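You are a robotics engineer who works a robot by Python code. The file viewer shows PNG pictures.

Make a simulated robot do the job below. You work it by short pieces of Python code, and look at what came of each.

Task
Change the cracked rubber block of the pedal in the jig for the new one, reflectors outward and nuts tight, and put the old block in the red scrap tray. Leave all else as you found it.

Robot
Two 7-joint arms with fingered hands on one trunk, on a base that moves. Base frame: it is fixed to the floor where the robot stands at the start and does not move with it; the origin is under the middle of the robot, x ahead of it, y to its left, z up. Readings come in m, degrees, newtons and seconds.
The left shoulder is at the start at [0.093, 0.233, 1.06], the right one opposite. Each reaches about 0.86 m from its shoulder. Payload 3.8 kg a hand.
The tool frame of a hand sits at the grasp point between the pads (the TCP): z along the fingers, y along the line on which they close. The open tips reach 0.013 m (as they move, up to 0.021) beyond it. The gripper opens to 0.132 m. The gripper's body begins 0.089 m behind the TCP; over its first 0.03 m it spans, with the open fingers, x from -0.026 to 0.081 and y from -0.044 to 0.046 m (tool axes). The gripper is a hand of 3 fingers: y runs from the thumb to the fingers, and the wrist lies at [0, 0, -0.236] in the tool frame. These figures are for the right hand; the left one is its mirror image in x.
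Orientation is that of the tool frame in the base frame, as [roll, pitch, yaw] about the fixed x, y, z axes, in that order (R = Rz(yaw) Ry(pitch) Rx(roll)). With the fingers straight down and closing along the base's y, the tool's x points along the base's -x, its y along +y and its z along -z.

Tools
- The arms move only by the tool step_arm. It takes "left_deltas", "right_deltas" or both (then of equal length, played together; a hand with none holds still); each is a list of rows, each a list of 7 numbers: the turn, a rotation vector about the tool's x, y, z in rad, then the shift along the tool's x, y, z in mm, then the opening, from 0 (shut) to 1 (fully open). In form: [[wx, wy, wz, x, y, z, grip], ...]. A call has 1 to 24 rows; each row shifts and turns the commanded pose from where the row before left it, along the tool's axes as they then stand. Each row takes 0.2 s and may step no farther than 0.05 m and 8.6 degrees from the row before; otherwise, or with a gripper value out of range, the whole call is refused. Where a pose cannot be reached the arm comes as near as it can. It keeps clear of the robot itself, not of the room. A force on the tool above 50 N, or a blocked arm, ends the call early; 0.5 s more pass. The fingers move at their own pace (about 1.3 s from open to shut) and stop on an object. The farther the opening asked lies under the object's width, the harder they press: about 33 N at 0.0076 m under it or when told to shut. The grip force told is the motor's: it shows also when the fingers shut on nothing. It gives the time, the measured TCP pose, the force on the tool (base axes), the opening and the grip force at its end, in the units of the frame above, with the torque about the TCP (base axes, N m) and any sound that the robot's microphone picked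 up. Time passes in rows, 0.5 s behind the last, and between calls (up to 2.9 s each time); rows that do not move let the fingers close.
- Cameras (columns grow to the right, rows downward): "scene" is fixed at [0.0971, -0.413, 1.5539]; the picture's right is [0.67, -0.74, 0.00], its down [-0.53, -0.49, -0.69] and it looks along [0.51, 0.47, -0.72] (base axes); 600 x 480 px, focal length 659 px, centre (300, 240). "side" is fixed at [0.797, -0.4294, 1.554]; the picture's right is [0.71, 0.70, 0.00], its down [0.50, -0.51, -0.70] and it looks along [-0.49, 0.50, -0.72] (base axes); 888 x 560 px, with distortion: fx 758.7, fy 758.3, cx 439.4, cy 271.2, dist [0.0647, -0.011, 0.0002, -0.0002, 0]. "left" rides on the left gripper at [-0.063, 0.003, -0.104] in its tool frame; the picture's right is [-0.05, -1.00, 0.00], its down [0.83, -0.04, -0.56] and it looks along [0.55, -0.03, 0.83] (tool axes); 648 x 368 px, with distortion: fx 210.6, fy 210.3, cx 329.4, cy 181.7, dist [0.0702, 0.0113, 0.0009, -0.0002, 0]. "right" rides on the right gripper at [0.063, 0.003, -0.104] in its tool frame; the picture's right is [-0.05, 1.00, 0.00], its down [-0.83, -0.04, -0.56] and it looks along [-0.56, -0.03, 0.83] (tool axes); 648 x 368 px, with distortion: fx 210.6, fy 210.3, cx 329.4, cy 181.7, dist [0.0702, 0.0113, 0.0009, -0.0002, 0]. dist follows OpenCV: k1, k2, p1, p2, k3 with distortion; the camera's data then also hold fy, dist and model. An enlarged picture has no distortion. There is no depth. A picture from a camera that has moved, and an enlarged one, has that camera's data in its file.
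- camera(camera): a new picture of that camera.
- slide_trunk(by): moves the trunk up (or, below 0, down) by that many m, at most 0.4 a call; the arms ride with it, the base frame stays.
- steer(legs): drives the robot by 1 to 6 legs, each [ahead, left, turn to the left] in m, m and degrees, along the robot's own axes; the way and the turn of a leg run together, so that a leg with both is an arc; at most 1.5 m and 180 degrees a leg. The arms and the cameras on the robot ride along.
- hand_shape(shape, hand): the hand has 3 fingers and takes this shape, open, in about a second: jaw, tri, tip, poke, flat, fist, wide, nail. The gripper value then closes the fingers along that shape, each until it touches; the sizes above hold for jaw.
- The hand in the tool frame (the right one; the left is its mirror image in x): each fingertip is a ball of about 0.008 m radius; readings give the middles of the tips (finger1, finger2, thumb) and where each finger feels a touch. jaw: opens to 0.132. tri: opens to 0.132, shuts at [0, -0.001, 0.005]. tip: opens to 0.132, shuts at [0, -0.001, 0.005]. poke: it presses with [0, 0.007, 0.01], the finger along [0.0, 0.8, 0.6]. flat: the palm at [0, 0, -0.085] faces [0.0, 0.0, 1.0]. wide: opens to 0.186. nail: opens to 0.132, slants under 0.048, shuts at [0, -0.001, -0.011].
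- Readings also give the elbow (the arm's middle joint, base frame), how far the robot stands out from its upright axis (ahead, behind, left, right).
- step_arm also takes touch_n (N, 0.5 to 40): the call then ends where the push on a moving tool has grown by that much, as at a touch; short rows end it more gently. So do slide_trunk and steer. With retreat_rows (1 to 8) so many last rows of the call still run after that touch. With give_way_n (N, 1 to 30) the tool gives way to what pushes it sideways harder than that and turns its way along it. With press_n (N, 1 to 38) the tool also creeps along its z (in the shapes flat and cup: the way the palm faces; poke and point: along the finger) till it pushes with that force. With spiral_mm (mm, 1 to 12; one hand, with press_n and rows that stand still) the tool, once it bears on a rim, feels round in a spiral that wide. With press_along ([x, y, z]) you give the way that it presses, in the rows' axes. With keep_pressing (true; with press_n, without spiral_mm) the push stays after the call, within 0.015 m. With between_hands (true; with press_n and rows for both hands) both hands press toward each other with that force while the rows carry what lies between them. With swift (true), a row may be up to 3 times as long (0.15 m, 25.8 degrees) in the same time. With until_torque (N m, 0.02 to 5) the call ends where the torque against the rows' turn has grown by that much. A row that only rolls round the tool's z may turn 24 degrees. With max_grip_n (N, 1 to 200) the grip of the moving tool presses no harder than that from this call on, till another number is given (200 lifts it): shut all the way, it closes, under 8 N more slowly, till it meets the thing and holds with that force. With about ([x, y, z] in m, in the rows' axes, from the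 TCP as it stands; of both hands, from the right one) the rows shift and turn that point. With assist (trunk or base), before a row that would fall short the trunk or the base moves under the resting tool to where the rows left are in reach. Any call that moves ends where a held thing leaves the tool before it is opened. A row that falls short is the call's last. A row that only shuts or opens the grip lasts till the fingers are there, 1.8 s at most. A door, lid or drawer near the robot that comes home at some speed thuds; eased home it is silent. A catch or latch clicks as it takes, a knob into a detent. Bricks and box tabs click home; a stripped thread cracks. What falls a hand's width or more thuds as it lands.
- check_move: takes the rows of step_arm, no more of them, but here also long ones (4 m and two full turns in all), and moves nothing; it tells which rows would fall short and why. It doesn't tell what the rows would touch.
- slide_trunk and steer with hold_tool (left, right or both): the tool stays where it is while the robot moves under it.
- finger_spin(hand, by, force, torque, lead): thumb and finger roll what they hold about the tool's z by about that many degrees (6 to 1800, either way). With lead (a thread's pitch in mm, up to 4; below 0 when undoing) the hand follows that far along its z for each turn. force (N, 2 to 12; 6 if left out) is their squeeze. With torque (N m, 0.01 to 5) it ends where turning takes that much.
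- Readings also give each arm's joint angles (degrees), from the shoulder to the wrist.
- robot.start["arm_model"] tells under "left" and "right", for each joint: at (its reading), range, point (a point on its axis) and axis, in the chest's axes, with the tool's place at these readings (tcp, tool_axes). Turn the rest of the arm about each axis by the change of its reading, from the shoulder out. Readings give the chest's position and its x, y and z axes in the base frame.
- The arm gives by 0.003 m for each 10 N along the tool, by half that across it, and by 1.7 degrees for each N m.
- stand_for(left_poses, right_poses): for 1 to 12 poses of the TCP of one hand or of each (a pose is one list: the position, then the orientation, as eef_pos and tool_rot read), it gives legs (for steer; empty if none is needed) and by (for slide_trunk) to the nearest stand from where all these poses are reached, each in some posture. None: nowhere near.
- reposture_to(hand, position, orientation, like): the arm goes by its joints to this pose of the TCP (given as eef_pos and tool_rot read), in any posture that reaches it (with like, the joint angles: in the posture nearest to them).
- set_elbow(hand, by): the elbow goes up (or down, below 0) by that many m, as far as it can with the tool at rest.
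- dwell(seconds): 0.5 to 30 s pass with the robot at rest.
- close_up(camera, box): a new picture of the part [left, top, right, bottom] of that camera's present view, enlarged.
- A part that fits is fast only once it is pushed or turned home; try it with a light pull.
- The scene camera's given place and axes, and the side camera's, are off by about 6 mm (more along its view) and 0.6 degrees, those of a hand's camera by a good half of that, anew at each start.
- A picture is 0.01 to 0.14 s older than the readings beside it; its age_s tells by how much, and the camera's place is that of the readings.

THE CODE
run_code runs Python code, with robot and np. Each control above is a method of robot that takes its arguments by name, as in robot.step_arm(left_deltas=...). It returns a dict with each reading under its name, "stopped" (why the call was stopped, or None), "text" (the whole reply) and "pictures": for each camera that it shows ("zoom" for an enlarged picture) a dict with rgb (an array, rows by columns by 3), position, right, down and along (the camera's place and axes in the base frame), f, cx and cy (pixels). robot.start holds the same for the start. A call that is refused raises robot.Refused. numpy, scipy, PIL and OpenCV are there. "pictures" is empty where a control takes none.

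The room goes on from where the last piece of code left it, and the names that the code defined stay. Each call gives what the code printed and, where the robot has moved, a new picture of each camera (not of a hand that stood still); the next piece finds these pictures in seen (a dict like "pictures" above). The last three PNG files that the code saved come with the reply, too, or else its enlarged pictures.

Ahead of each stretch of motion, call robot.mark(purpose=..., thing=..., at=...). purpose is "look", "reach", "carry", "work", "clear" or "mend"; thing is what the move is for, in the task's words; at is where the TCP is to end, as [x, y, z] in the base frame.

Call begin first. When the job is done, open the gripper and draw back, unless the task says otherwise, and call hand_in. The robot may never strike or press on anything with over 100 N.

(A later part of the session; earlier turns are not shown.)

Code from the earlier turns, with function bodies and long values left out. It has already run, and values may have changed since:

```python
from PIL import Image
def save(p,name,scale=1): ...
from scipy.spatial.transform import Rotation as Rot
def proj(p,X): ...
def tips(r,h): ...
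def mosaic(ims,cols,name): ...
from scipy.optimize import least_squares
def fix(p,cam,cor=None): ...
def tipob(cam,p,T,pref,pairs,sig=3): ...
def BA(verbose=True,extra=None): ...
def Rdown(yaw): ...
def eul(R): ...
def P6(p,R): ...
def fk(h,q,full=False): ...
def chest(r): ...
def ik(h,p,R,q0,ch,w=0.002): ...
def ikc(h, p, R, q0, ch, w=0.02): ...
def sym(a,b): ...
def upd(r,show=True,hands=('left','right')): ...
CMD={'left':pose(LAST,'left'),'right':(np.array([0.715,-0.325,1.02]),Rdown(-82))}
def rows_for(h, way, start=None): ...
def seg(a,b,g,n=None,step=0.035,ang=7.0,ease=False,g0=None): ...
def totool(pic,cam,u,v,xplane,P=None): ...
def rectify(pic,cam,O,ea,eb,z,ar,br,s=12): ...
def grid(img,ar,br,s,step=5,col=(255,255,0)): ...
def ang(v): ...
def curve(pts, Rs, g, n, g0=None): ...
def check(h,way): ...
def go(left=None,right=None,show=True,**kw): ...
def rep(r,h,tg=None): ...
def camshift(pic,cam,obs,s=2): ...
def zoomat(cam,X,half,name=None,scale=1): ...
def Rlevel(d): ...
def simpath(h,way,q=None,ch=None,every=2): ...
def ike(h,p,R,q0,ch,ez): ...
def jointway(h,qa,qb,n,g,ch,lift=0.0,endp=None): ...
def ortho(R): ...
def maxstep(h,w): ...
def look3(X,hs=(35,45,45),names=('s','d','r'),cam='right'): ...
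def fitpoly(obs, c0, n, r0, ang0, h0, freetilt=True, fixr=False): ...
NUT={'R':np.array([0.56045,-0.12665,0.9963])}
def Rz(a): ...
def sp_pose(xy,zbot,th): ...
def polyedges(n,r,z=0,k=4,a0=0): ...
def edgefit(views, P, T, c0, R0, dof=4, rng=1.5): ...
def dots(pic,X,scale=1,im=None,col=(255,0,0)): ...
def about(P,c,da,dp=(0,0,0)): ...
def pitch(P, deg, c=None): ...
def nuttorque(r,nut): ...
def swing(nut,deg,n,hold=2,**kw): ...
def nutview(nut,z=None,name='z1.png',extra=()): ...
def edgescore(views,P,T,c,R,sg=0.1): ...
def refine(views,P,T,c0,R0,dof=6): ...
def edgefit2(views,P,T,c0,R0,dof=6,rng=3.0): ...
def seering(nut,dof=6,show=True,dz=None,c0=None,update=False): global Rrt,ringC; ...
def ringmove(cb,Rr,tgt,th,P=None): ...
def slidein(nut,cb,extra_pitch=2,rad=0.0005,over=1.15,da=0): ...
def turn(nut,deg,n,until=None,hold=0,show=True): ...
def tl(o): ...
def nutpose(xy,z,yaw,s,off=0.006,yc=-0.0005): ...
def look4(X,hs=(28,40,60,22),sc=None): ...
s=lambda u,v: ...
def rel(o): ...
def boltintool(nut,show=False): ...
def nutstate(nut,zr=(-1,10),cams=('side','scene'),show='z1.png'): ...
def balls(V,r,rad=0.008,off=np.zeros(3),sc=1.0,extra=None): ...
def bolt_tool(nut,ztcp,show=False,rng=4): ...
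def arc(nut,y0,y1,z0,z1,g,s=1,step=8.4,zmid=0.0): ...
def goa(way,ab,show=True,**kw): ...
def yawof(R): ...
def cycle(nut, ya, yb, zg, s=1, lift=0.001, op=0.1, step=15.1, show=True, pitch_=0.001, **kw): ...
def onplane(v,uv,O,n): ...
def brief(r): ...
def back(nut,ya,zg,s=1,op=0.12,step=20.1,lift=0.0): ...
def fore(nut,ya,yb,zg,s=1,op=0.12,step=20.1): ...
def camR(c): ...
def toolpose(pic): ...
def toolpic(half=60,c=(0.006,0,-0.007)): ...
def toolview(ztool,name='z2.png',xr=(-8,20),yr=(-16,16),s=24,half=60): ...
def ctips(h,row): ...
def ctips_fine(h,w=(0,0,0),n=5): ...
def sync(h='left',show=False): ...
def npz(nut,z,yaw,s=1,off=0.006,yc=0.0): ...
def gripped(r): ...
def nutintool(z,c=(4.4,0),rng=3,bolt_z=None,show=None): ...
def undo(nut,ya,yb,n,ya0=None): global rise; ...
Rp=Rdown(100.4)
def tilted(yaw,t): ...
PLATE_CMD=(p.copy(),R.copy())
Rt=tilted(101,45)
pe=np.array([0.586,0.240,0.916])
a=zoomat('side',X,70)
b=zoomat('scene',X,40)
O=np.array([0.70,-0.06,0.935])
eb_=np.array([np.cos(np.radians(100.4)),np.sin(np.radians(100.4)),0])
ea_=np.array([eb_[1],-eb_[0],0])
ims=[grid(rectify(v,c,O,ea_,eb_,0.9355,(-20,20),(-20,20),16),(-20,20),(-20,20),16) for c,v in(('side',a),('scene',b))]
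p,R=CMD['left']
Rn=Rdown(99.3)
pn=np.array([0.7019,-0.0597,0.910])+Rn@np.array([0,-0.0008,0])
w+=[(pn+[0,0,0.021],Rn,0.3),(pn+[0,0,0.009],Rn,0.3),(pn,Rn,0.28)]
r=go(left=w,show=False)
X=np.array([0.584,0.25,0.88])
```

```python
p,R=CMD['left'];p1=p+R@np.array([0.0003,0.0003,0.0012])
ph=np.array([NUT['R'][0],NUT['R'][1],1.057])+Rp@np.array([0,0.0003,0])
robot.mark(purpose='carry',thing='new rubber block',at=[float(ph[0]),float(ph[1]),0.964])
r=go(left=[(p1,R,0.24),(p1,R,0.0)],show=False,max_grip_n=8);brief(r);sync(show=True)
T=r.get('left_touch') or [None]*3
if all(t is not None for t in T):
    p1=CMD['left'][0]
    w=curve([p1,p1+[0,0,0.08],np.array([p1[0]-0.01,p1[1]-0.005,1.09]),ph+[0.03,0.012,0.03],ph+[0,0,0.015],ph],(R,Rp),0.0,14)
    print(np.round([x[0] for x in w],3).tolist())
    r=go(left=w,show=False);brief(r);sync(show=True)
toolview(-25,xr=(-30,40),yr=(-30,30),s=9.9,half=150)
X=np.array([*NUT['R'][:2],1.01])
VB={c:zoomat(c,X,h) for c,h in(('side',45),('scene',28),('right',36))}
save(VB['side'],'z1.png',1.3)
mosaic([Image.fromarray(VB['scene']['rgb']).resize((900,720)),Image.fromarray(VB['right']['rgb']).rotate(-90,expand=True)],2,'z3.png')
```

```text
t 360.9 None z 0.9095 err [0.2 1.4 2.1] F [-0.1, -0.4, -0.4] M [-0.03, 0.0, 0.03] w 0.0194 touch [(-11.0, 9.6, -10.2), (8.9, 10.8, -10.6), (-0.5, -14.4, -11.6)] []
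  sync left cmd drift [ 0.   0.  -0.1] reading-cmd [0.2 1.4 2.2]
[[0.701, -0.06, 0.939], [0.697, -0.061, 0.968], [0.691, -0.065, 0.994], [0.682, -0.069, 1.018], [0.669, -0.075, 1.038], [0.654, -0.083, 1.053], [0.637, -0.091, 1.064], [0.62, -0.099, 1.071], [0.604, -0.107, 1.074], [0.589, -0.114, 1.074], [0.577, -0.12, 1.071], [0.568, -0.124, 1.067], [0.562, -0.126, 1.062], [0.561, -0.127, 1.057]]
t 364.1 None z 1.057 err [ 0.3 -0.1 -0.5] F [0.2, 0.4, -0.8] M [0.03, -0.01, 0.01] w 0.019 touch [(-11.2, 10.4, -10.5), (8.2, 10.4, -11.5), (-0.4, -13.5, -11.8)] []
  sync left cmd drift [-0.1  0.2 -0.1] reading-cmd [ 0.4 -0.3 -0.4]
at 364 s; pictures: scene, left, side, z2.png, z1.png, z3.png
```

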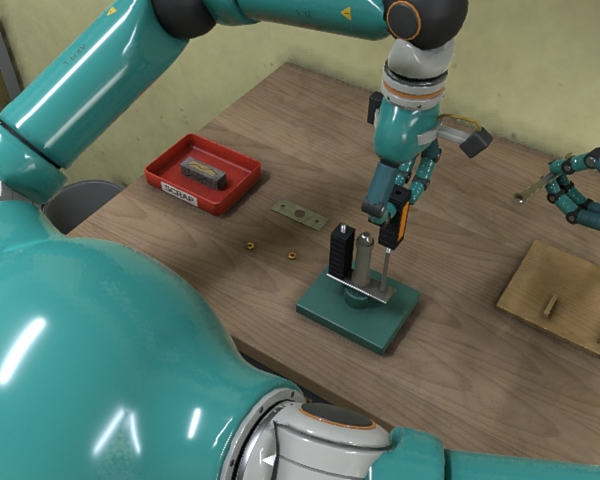

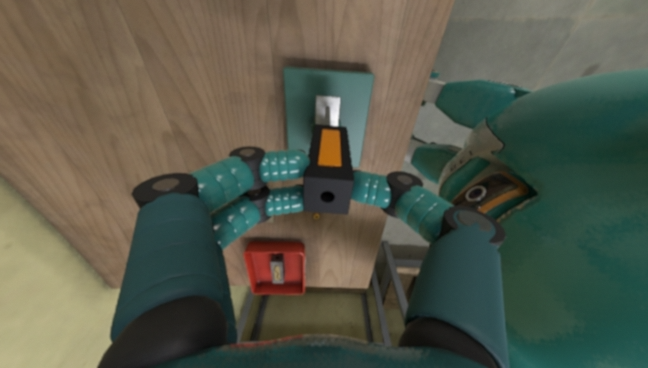

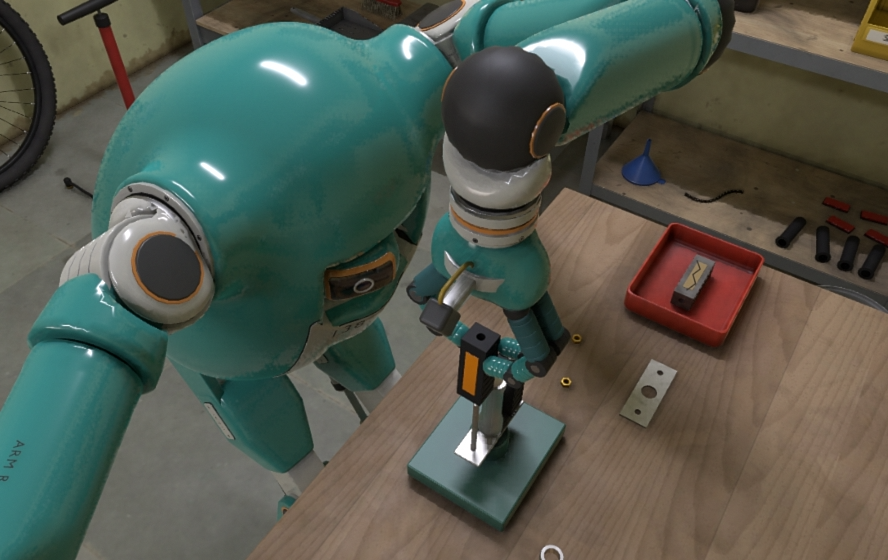

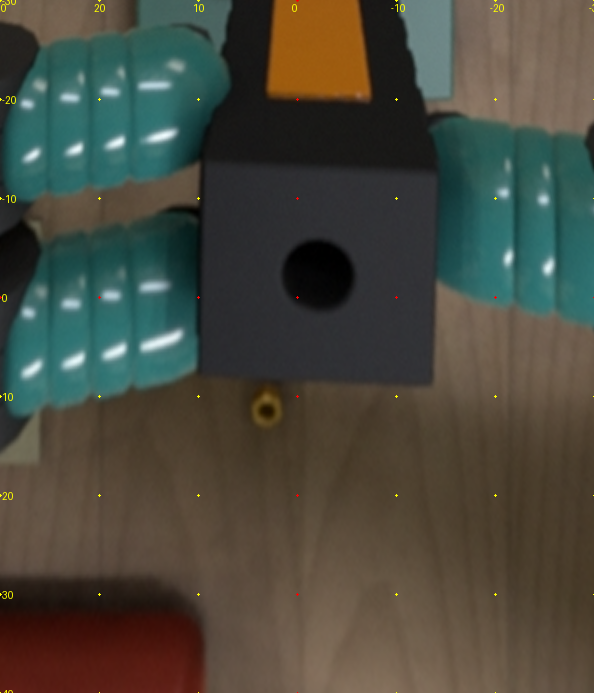

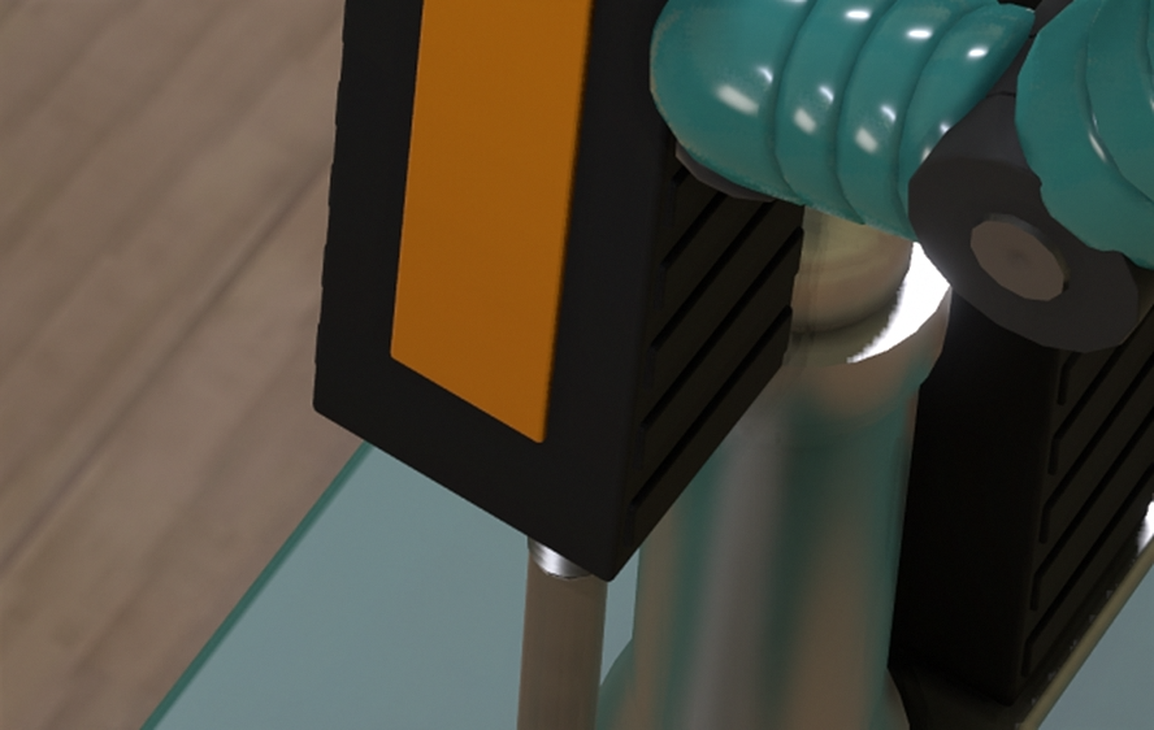

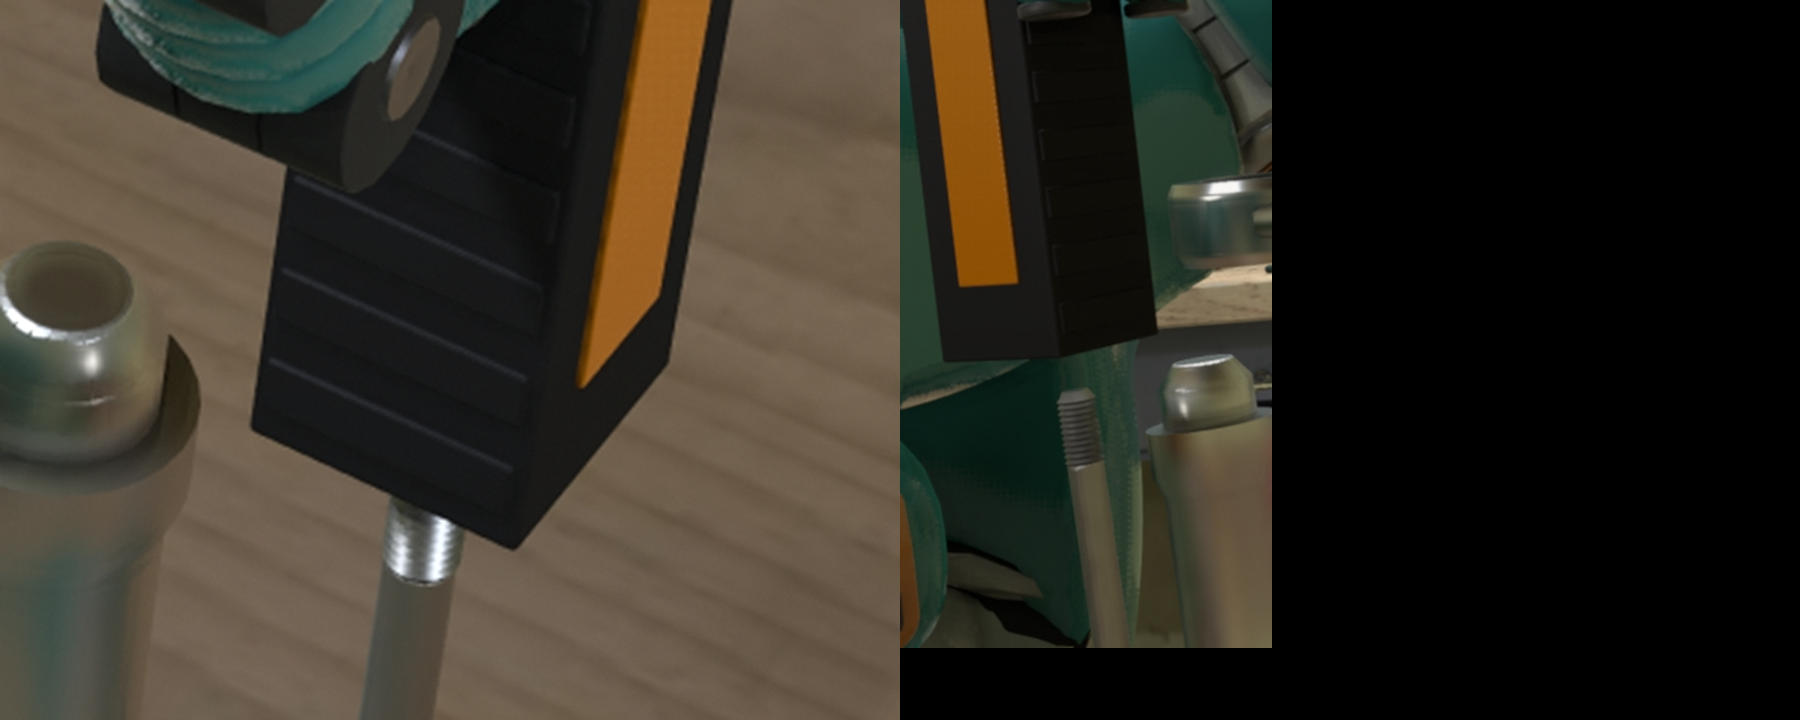

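```python
sv,cv_=fix(VB['side'],'side'),fix(VB['scene'],'scene')
obs=[(sv,np.array([313,409])/1.3,(-1,-1)),(sv,np.array([610,582])/1.3,(1,-1)),(sv,np.array([782,365])/1.3,(1,1)),(cv_,np.array([250,429])/1.5,(-1,1)),(cv_,np.array([515,551])/1.5,(-1,-1)),(cv_,np.array([669,362])/1.5,(1,-1))]
def f(x):
    Rb=Rz(10.4+x[3])
    return np.concatenate([proj(v,x[:3]/1000+Rb@np.array([s[0]*x[4],s[1]*x[5],0])/1000)[0]-uv for v,uv,s in obs])
s=least_squares(f,[560,-126,1008,0,11.8,10.8]);print(np.round(s.x,2),np.round(s.fun,1),'bolt',NUT['R']*1000)
BOT=s.x[:3]/1000
X=np.array([*NUT['R'][:2],BOT[2]+0.075])
VT={c:zoomat(c,X,h) for c,h in(('side',45),('scene',28),('right',36))}
ims=[grid(rectify(VT[c],c,X,ea_,eb_,X[2],(-20,20),(-20,20),16),(-20,20),(-20,20),16) for c in('side','scene')]
mosaic(ims,2,'z2.png')
```

```text
[ 559.2  -128.67 1008.92   -1.7    11.79   10.71] [ 0.5  0.8 -1.   0.4  0.5 -1.1  1.5 -0.2 -1.8  1.5  0.2 -1.4] bolt [ 560.45 -126.65  996.3 ]
at 364 s; pictures: z2.png
```

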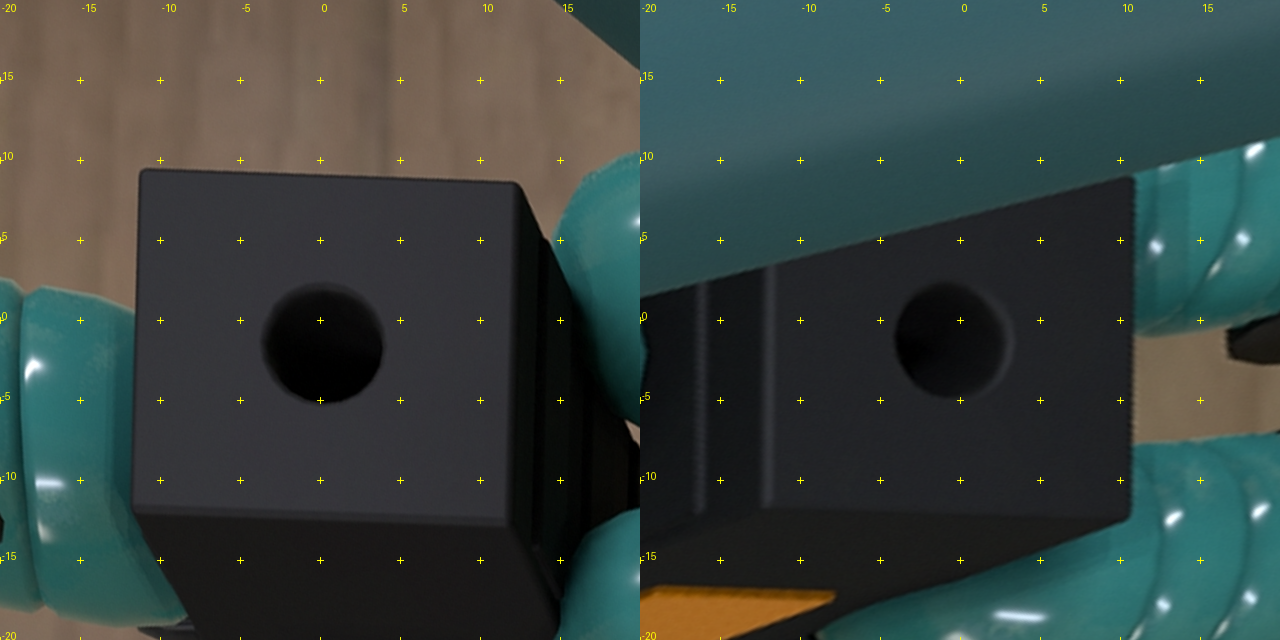

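```python
p,R=CMD['left']
ax=1.5*ea_+0.35*eb_+np.array([0,0,75.]);ax/=np.linalg.norm(ax)
Rc=Rz(1.8)@Rot.from_rotvec(np.cross(ax,[0,0,1.])).as_matrix()
tgt=np.array([*NUT['R'][:2],1.005])
p1=tgt+Rc@(p-BOT);R1=Rc@R;print(p1-p)
w=seg((p,R),(p1,R1),0.0,n=2)+[(p1-[0,0,z/1000],R1,0.0) for z in(2,4,6,9,13)]
r=go(left=w,touch_n=3,show=False);brief(r);sync(show=True)
X=np.array([*NUT['R'][:2],1.0])
mosaic([Image.fromarray(zoomat('scene',X,28)['rgb']),Image.fromarray(zoomat('right',X,36)['rgb']).rotate(-90,expand=True)],2,'z3.png')
```

```text
[ 0.0003  0.0016 -0.0039]
t 365.9 stopped in row 6 (left hand): the force on the tool changed by as much as was asked; the commanded pose now lies on the row's line, as far along as the tool got z 1.0505 err [0.3 0.7 0. ] F [-1.1, 0.0, 0.1] M [-0.01, -0.03, 0.01] w 0.0186 touch [(-10.5, 10.2, -11.0), (8.6, 10.2, -11.8), (-0.2, -13.3, -12.1)] []
  sync left cmd drift [ 0.3  0.1 -1.9] reading-cmd [0.  0.6 1.9]
at 366 s; pictures: scene, left, side, z3.png
```

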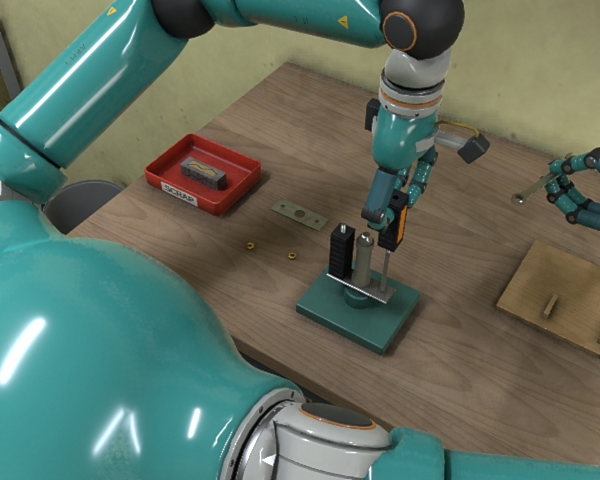

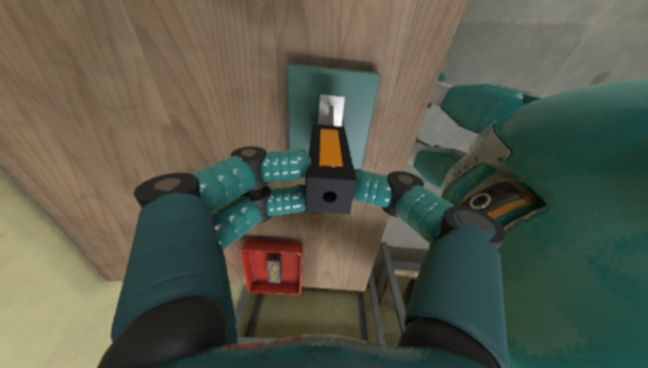

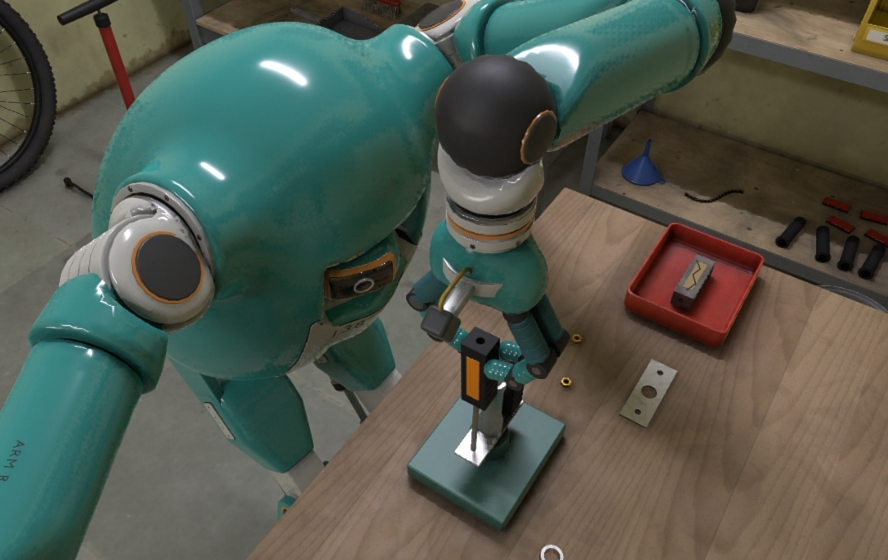

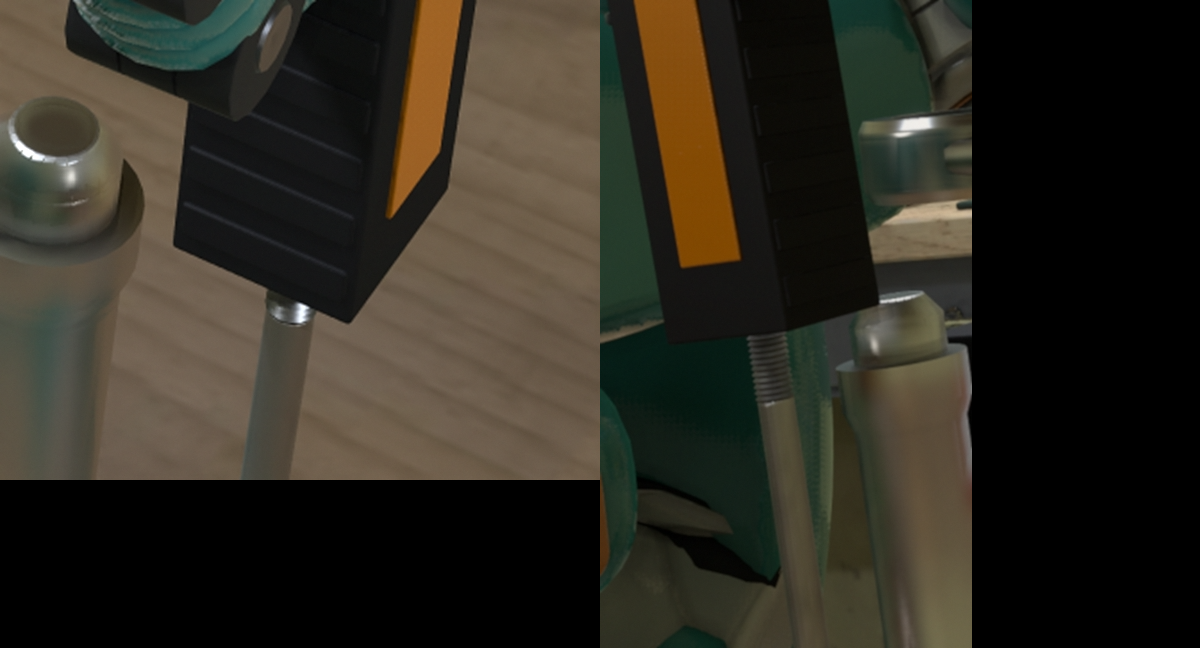

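```python
X=np.array([*NUT['R'][:2],1.003])
VB={c:zoomat(c,X,h) for c,h in(('side',45),('scene',28))}
ims=[grid(rectify(VB[c],c,X,ea_,eb_,1.0011,(-20,20),(-20,20),16),(-20,20),(-20,20),16) for c in('side','scene')]
X2=np.array([*NUT['R'][:2],1.0011+0.075])
VT={c:zoomat(c,X2,h) for c,h in(('side',45),('scene',28))}
ims+=[grid(rectify(VT[c],c,X2,ea_,eb_,X2[2],(-20,20),(-20,20),16),(-20,20),(-20,20),16) for c in('side','scene')]
mosaic(ims,2,'z2.png');print(r['left_tool_rot'],eul(R1) if 'eul' in globals() else '')
```

```text
[178.8, -0.1, 102.2] [np.float64(178.8543176815395), np.float64(-0.2673061208090364), np.float64(102.20267261095655)]
at 366 s; pictures: z2.png
```

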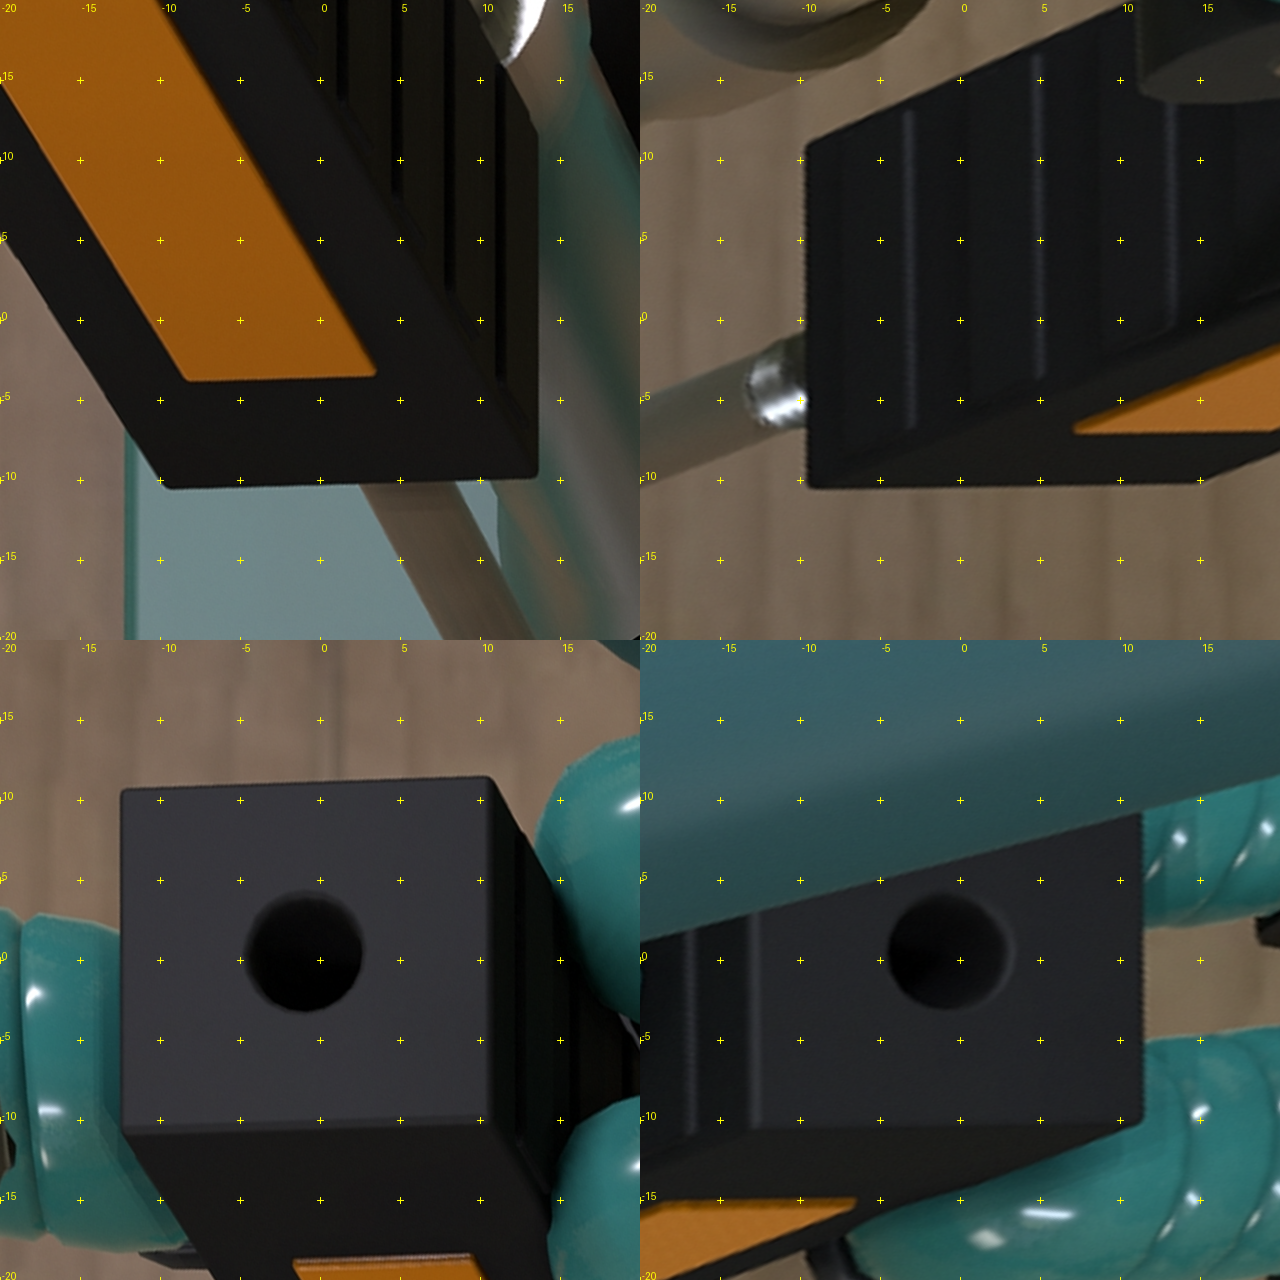

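```python
def blockfix(bot_ab,top_ab,zb,dyaw,znew):
    p,R=CMD['left'];B0=np.array([*NUT['R'][:2],zb])+(bot_ab[0]*ea_+bot_ab[1]*eb_)/1000
    ax=(top_ab[0]-bot_ab[0])*ea_+(top_ab[1]-bot_ab[1])*eb_+np.array([0,0,75.]);ax/=np.linalg.norm(ax)
    Rc=Rz(dyaw)@Rot.from_rotvec(np.cross(ax,[0,0,1.])).as_matrix()
    return np.array([*NUT['R'][:2],znew])+Rc@(p-B0),Rc@R
def blockview(zb):
    X=np.array([*NUT['R'][:2],zb]);X2=X+[0,0,0.075]
    ims=[grid(rectify(zoomat(c,Y,h),c,Y,ea_,eb_,Y[2],(-20,20),(-20,20),16),(-20,20),(-20,20),16) for Y in(X,X2) for c,h in(('side',45),('scene',28))]
    mosaic(ims,2,'z2.png')
robot.mark(purpose='mend',thing='new rubber block',at=[0.5605,-0.1266,1.05])
p,R=CMD['left'];p1,R1=blockfix((2.1,0.5),(-0.9,0.4),1.0011,-1.0,1.0026);print(p1-p,eul(R1))
r=go(left=[(p+[0,0,0.0012],R,0.0)]+seg((p+[0,0,0.0012],R),(p1,R1),0.0,n=2),show=False);brief(r);sync(show=True)
blockview(1.0022)
```

```text
[-0.0001 -0.0005  0.0015] [np.float64(-178.85439240749497), np.float64(-0.262835396220129), np.float64(101.19207090962779)]
t 366.9 None z 1.0501 err [-0.1  0.7  0.9] F [0.6, 0.0, -0.5] M [-0.03, -0.01, 0.03] w 0.0182 touch [(-11.0, 8.6, -11.5), (9.7, 10.7, -11.2), (-0.2, -13.7, -12.0)] []
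  sync left cmd drift [-0.2 -0.   0. ] reading-cmd [0.1 0.7 0.9]
at 367 s; pictures: scene, side, z2.png
```

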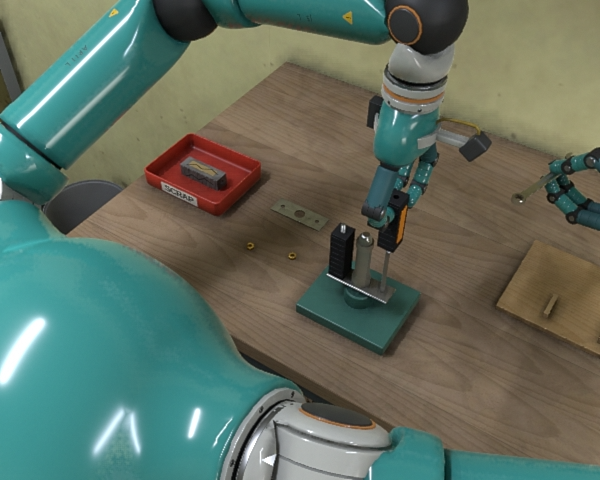

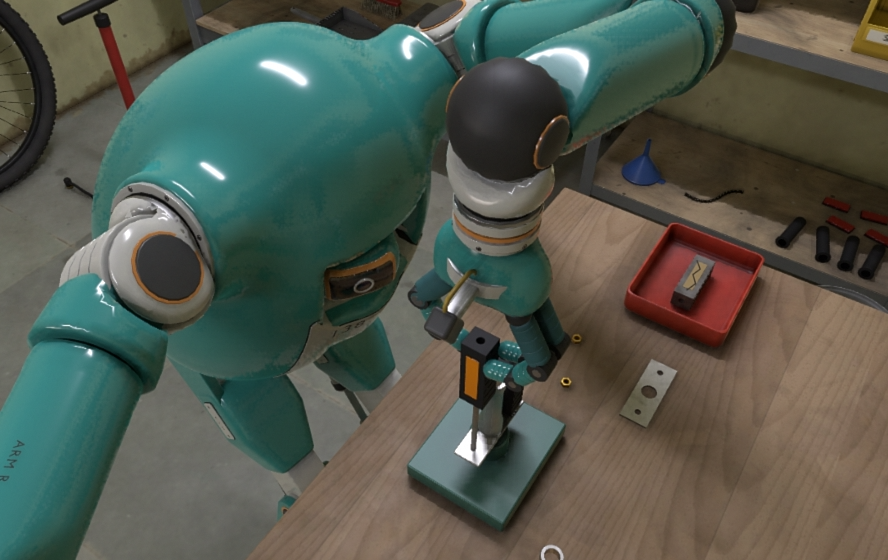

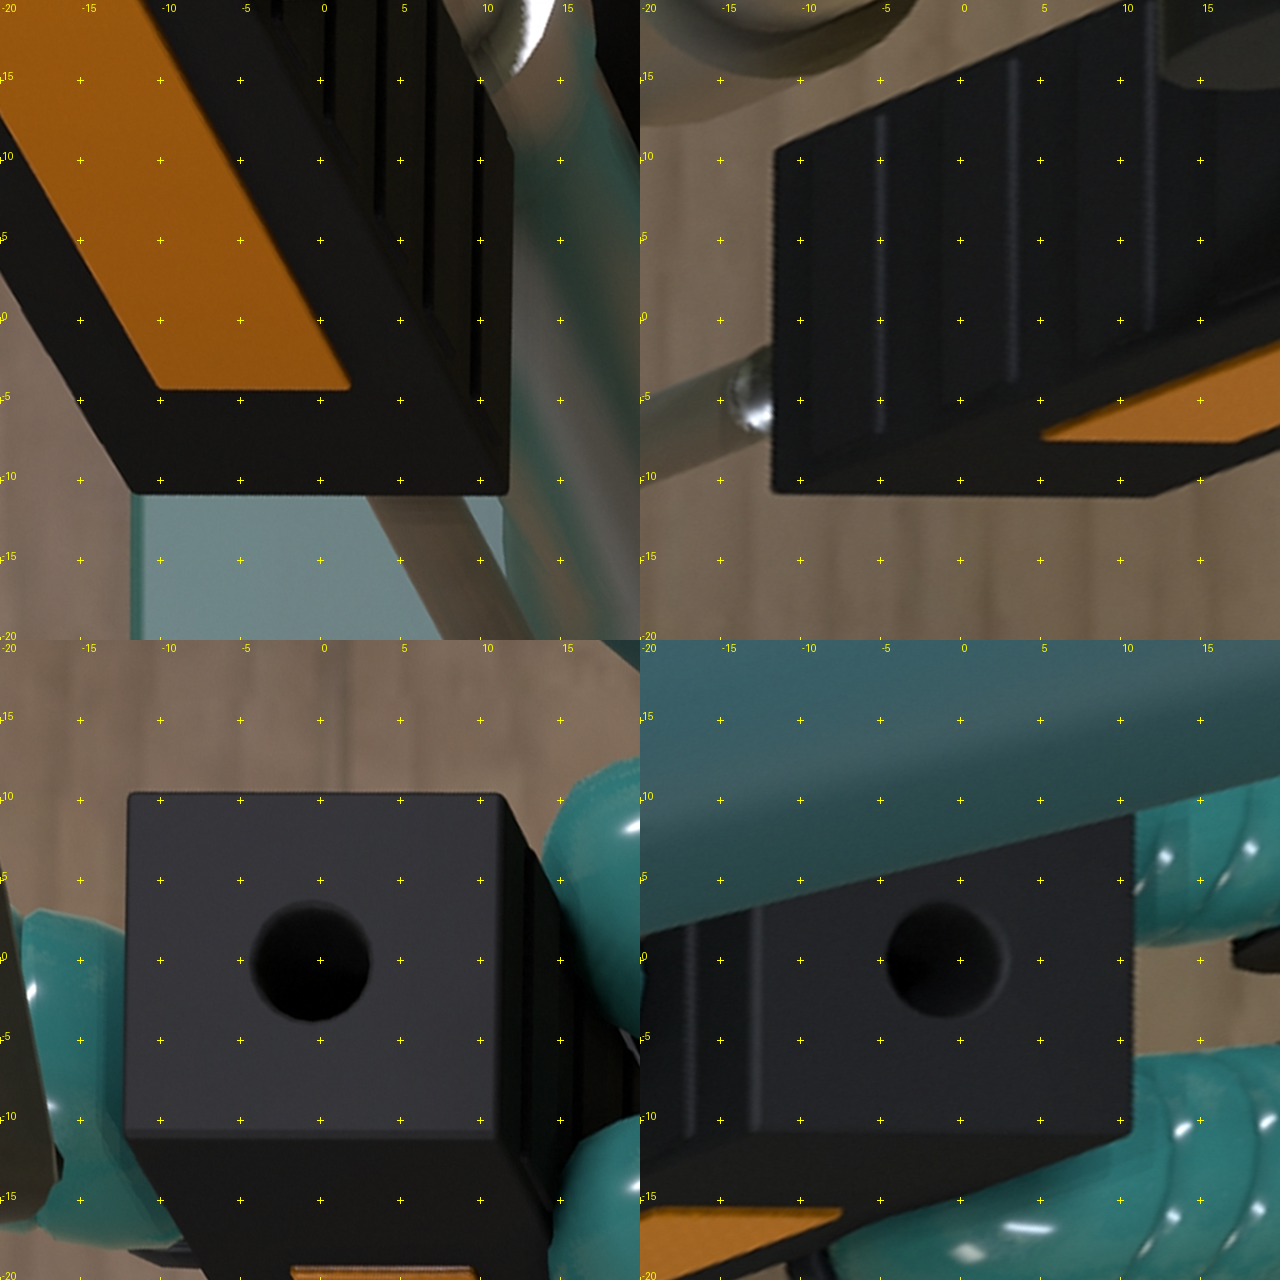

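```python
p,R=CMD['left']
robot.mark(purpose='carry',thing='new rubber block',at=[float(p[0]),float(p[1]),0.962])
w=[(p-[0,0,z/1000],R,0.0) for z in(1.5,3,5,8,13,20,30,42,54,66,76,82,85,87,89,91)]
r=go(left=w,touch_n=4,show=False);brief(r);sync(show=True)
X=np.array([*NUT['R'][:2],0.96])
mosaic([Image.fromarray(zoomat(c,X,h)['rgb']) for c,h in(('side',100),('scene',60))],2,'z1.png')
Image.fromarray(zoomat('right',X,80)['rgb']).rotate(-90,expand=True).save('z3.png')
```

```text
t 372.3 stopped in row 16 (left hand): the force on the tool changed by as much as was asked; the commanded pose now lies on the row's line, as far along as the tool got z 0.9622 err [-1.9  0.7 -0. ] F [0.0, -0.2, 1.3] M [0.04, -0.03, -0.01] w 0.0181 touch [(-10.9, 9.9, -11.0), (9.0, 11.0, -9.6), (0.0, -14.0, -11.8)] []
  sync left cmd drift [-0.2  0.  -0.3] reading-cmd [-1.7  0.7  0.3]
at 372 s; pictures: scene, left, side, z1.png, z3.png
```

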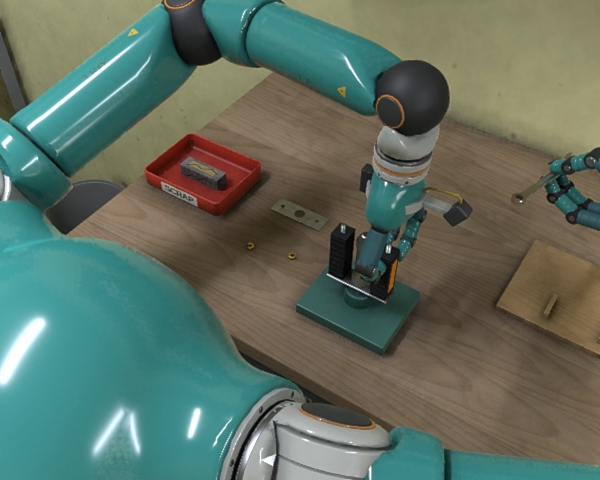

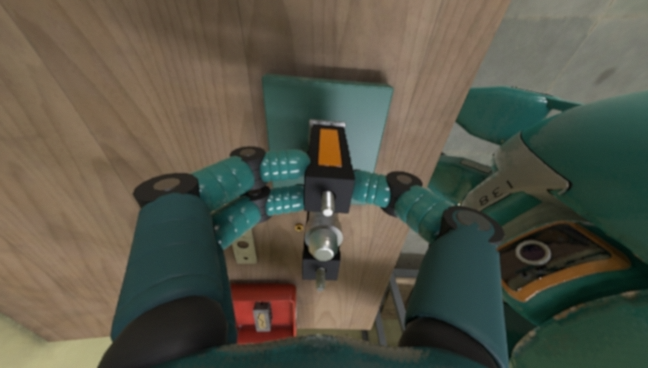

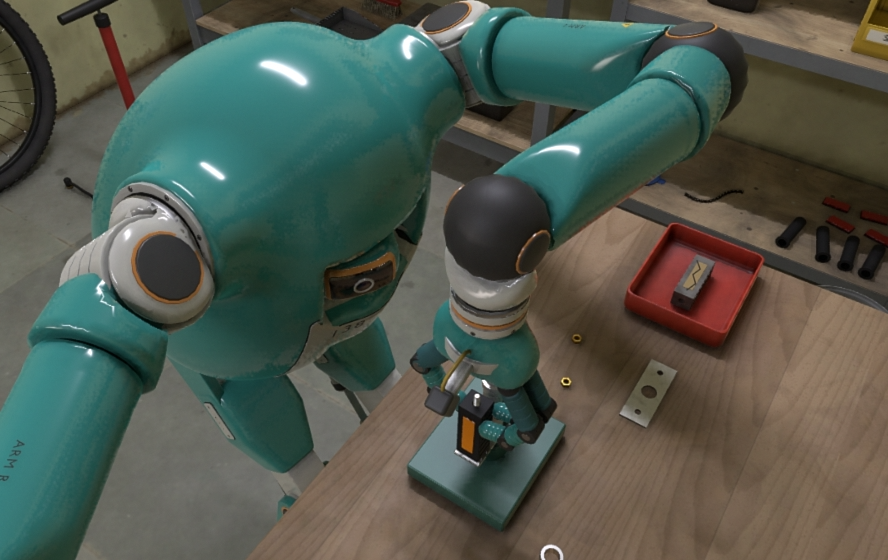

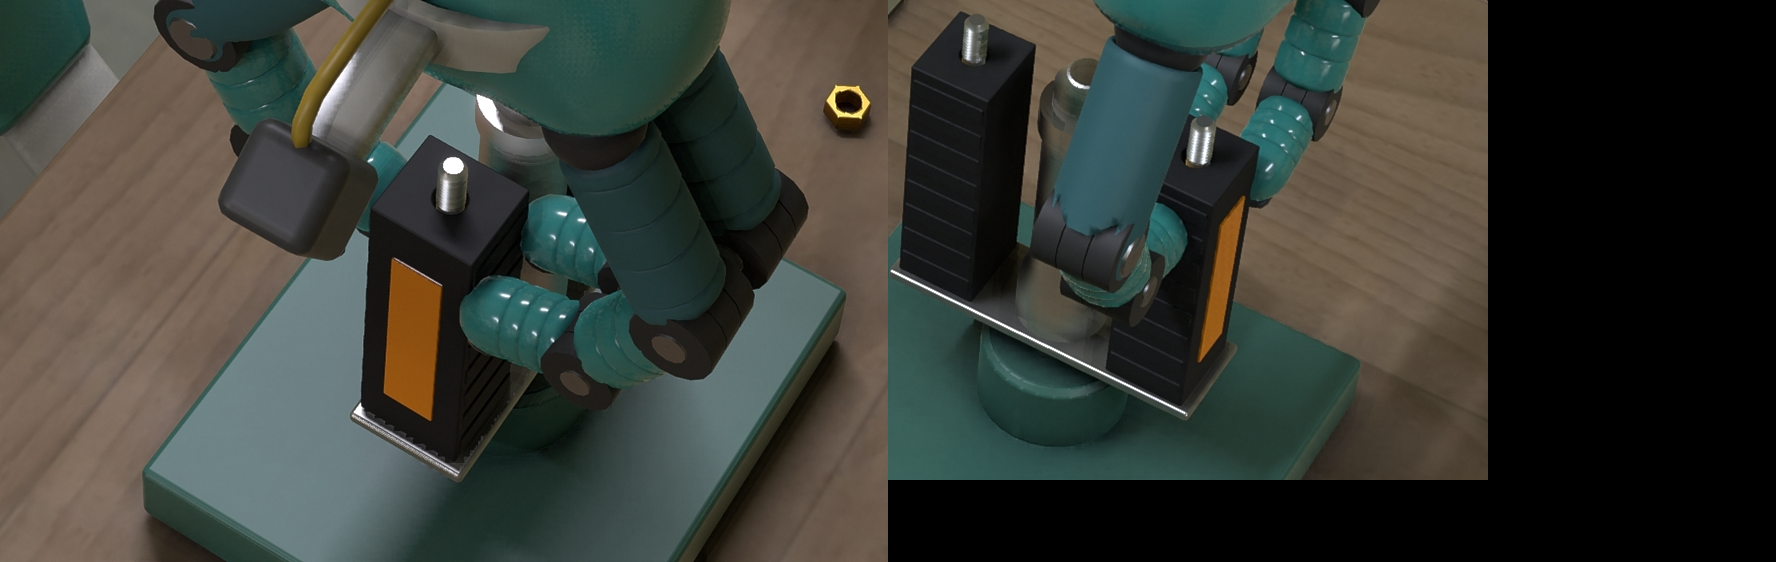

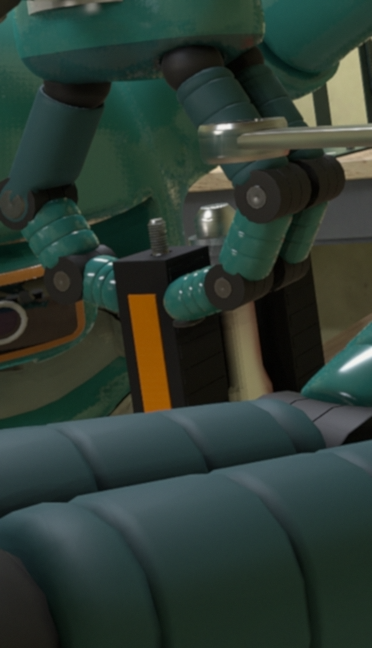

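```python
ims=[]
for n in('R','L'):
    Y=np.array([*NUT[n][:2],0.9892])
    for c,h in(('side',45),('scene',28)):
        ims.append(grid(rectify(zoomat(c,Y,h),c,Y,ea_,eb_,Y[2],(-18,18),(-18,18),14),(-18,18),(-18,18),14))
mosaic(ims,2,'z2.png')
```

```text
at 372 s; pictures: z2.png
```

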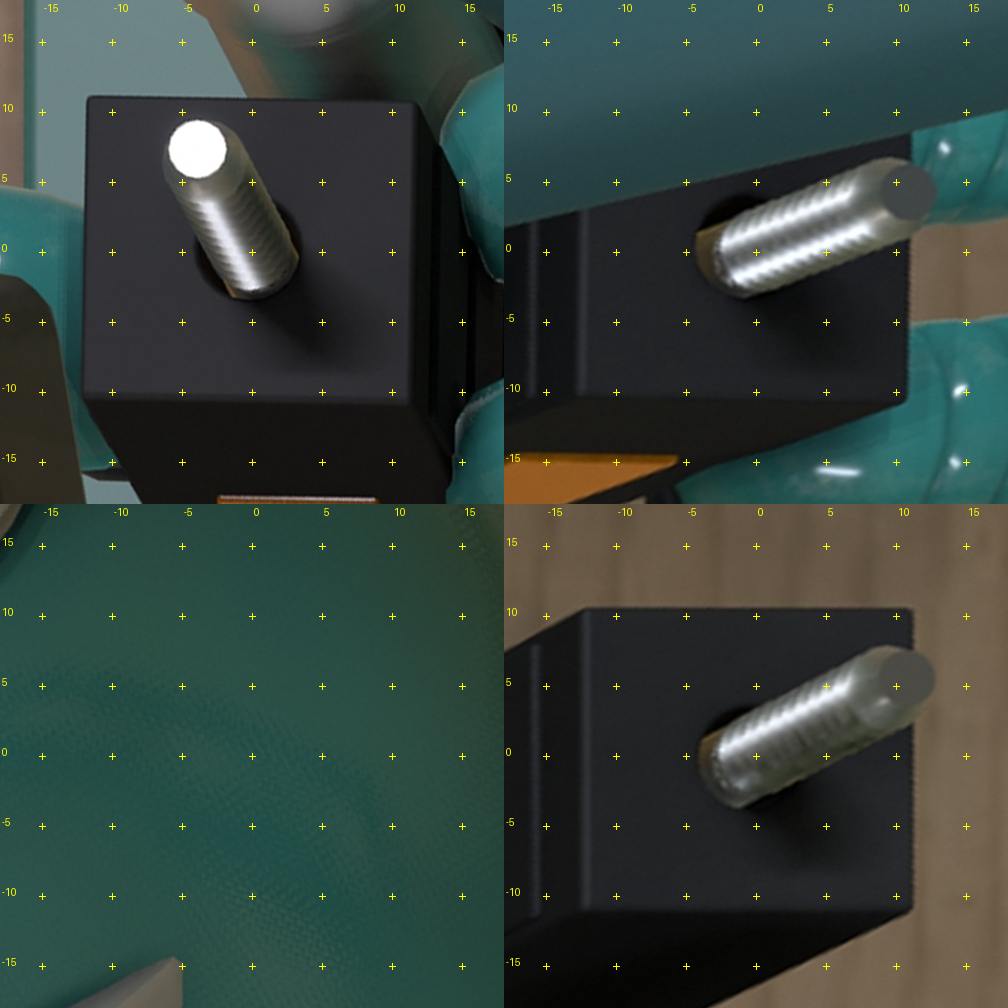

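```python
p,R=CMD['left']
pp=PLATE_CMD[0]+Rp@np.array([0.0,-0.0009,0]);pp[2]=0.863
robot.mark(purpose='reach',thing='top plate of the pedal',at=[float(pp[0]),float(pp[1]),0.857])
w=[(p,R,0.30),(p+[0,0,0.012],R,0.30),(p+[0,0,0.032],R,0.30)]
p2=p+[0,0,0.032]
w+=curve([p2,p2+[0,0,0.05],np.array([0.60,-0.05,1.07]),np.array([pp[0],pp[1],0.99]),pp+[0,0,0.05],pp],(R,Rp),0.26,13,g0=0.30)
print(np.round([x[0] for x in w],3).tolist());print(check('left',w))
r=go(left=w,show=False);brief(r);sync(show=True)
toolview(-(0.862-CMD['left'][0][2])*1000,xr=(-50,50),yr=(-40,40),s=9,half=150)
X=np.array([0.555,-0.096,0.96])
mosaic([Image.fromarray(zoomat(c,X,h)['rgb']) for c,h in(('side',100),('scene',60))],2,'z1.png')
```

```text
[[0.561, -0.125, 0.962], [0.561, -0.125, 0.974], [0.561, -0.125, 0.994], [0.563, -0.121, 1.011], [0.568, -0.108, 1.024], [0.576, -0.089, 1.031], [0.585, -0.066, 1.032], [0.595, -0.039, 1.027], [0.604, -0.011, 1.015], [0.612, 0.015, 0.999], [0.619, 0.038, 0.978], [0.624, 0.057, 0.955], [0.628, 0.07, 0.931], [0.63, 0.078, 0.907], [0.631, 0.081, 0.884], [0.631, 0.082, 0.863]]
every row is in reach
left fingertips at the last pose, as now bent (base frame): [[0.649, 0.073, 0.874], [0.645, 0.097, 0.874], [0.612, 0.078, 0.875]]
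t 377.0 None z 0.863 err [3.8 0.4 0.5] F [-0.7, 0.1, 0.1] M [0.01, 0.02, 0.01] w 0.0356 touch [] []
  sync left cmd drift [ 0.3 -0.  -0.3] reading-cmd [3.4 0.4 0.8]
at 377 s; pictures: scene, left, side, z2.png, z1.png
```

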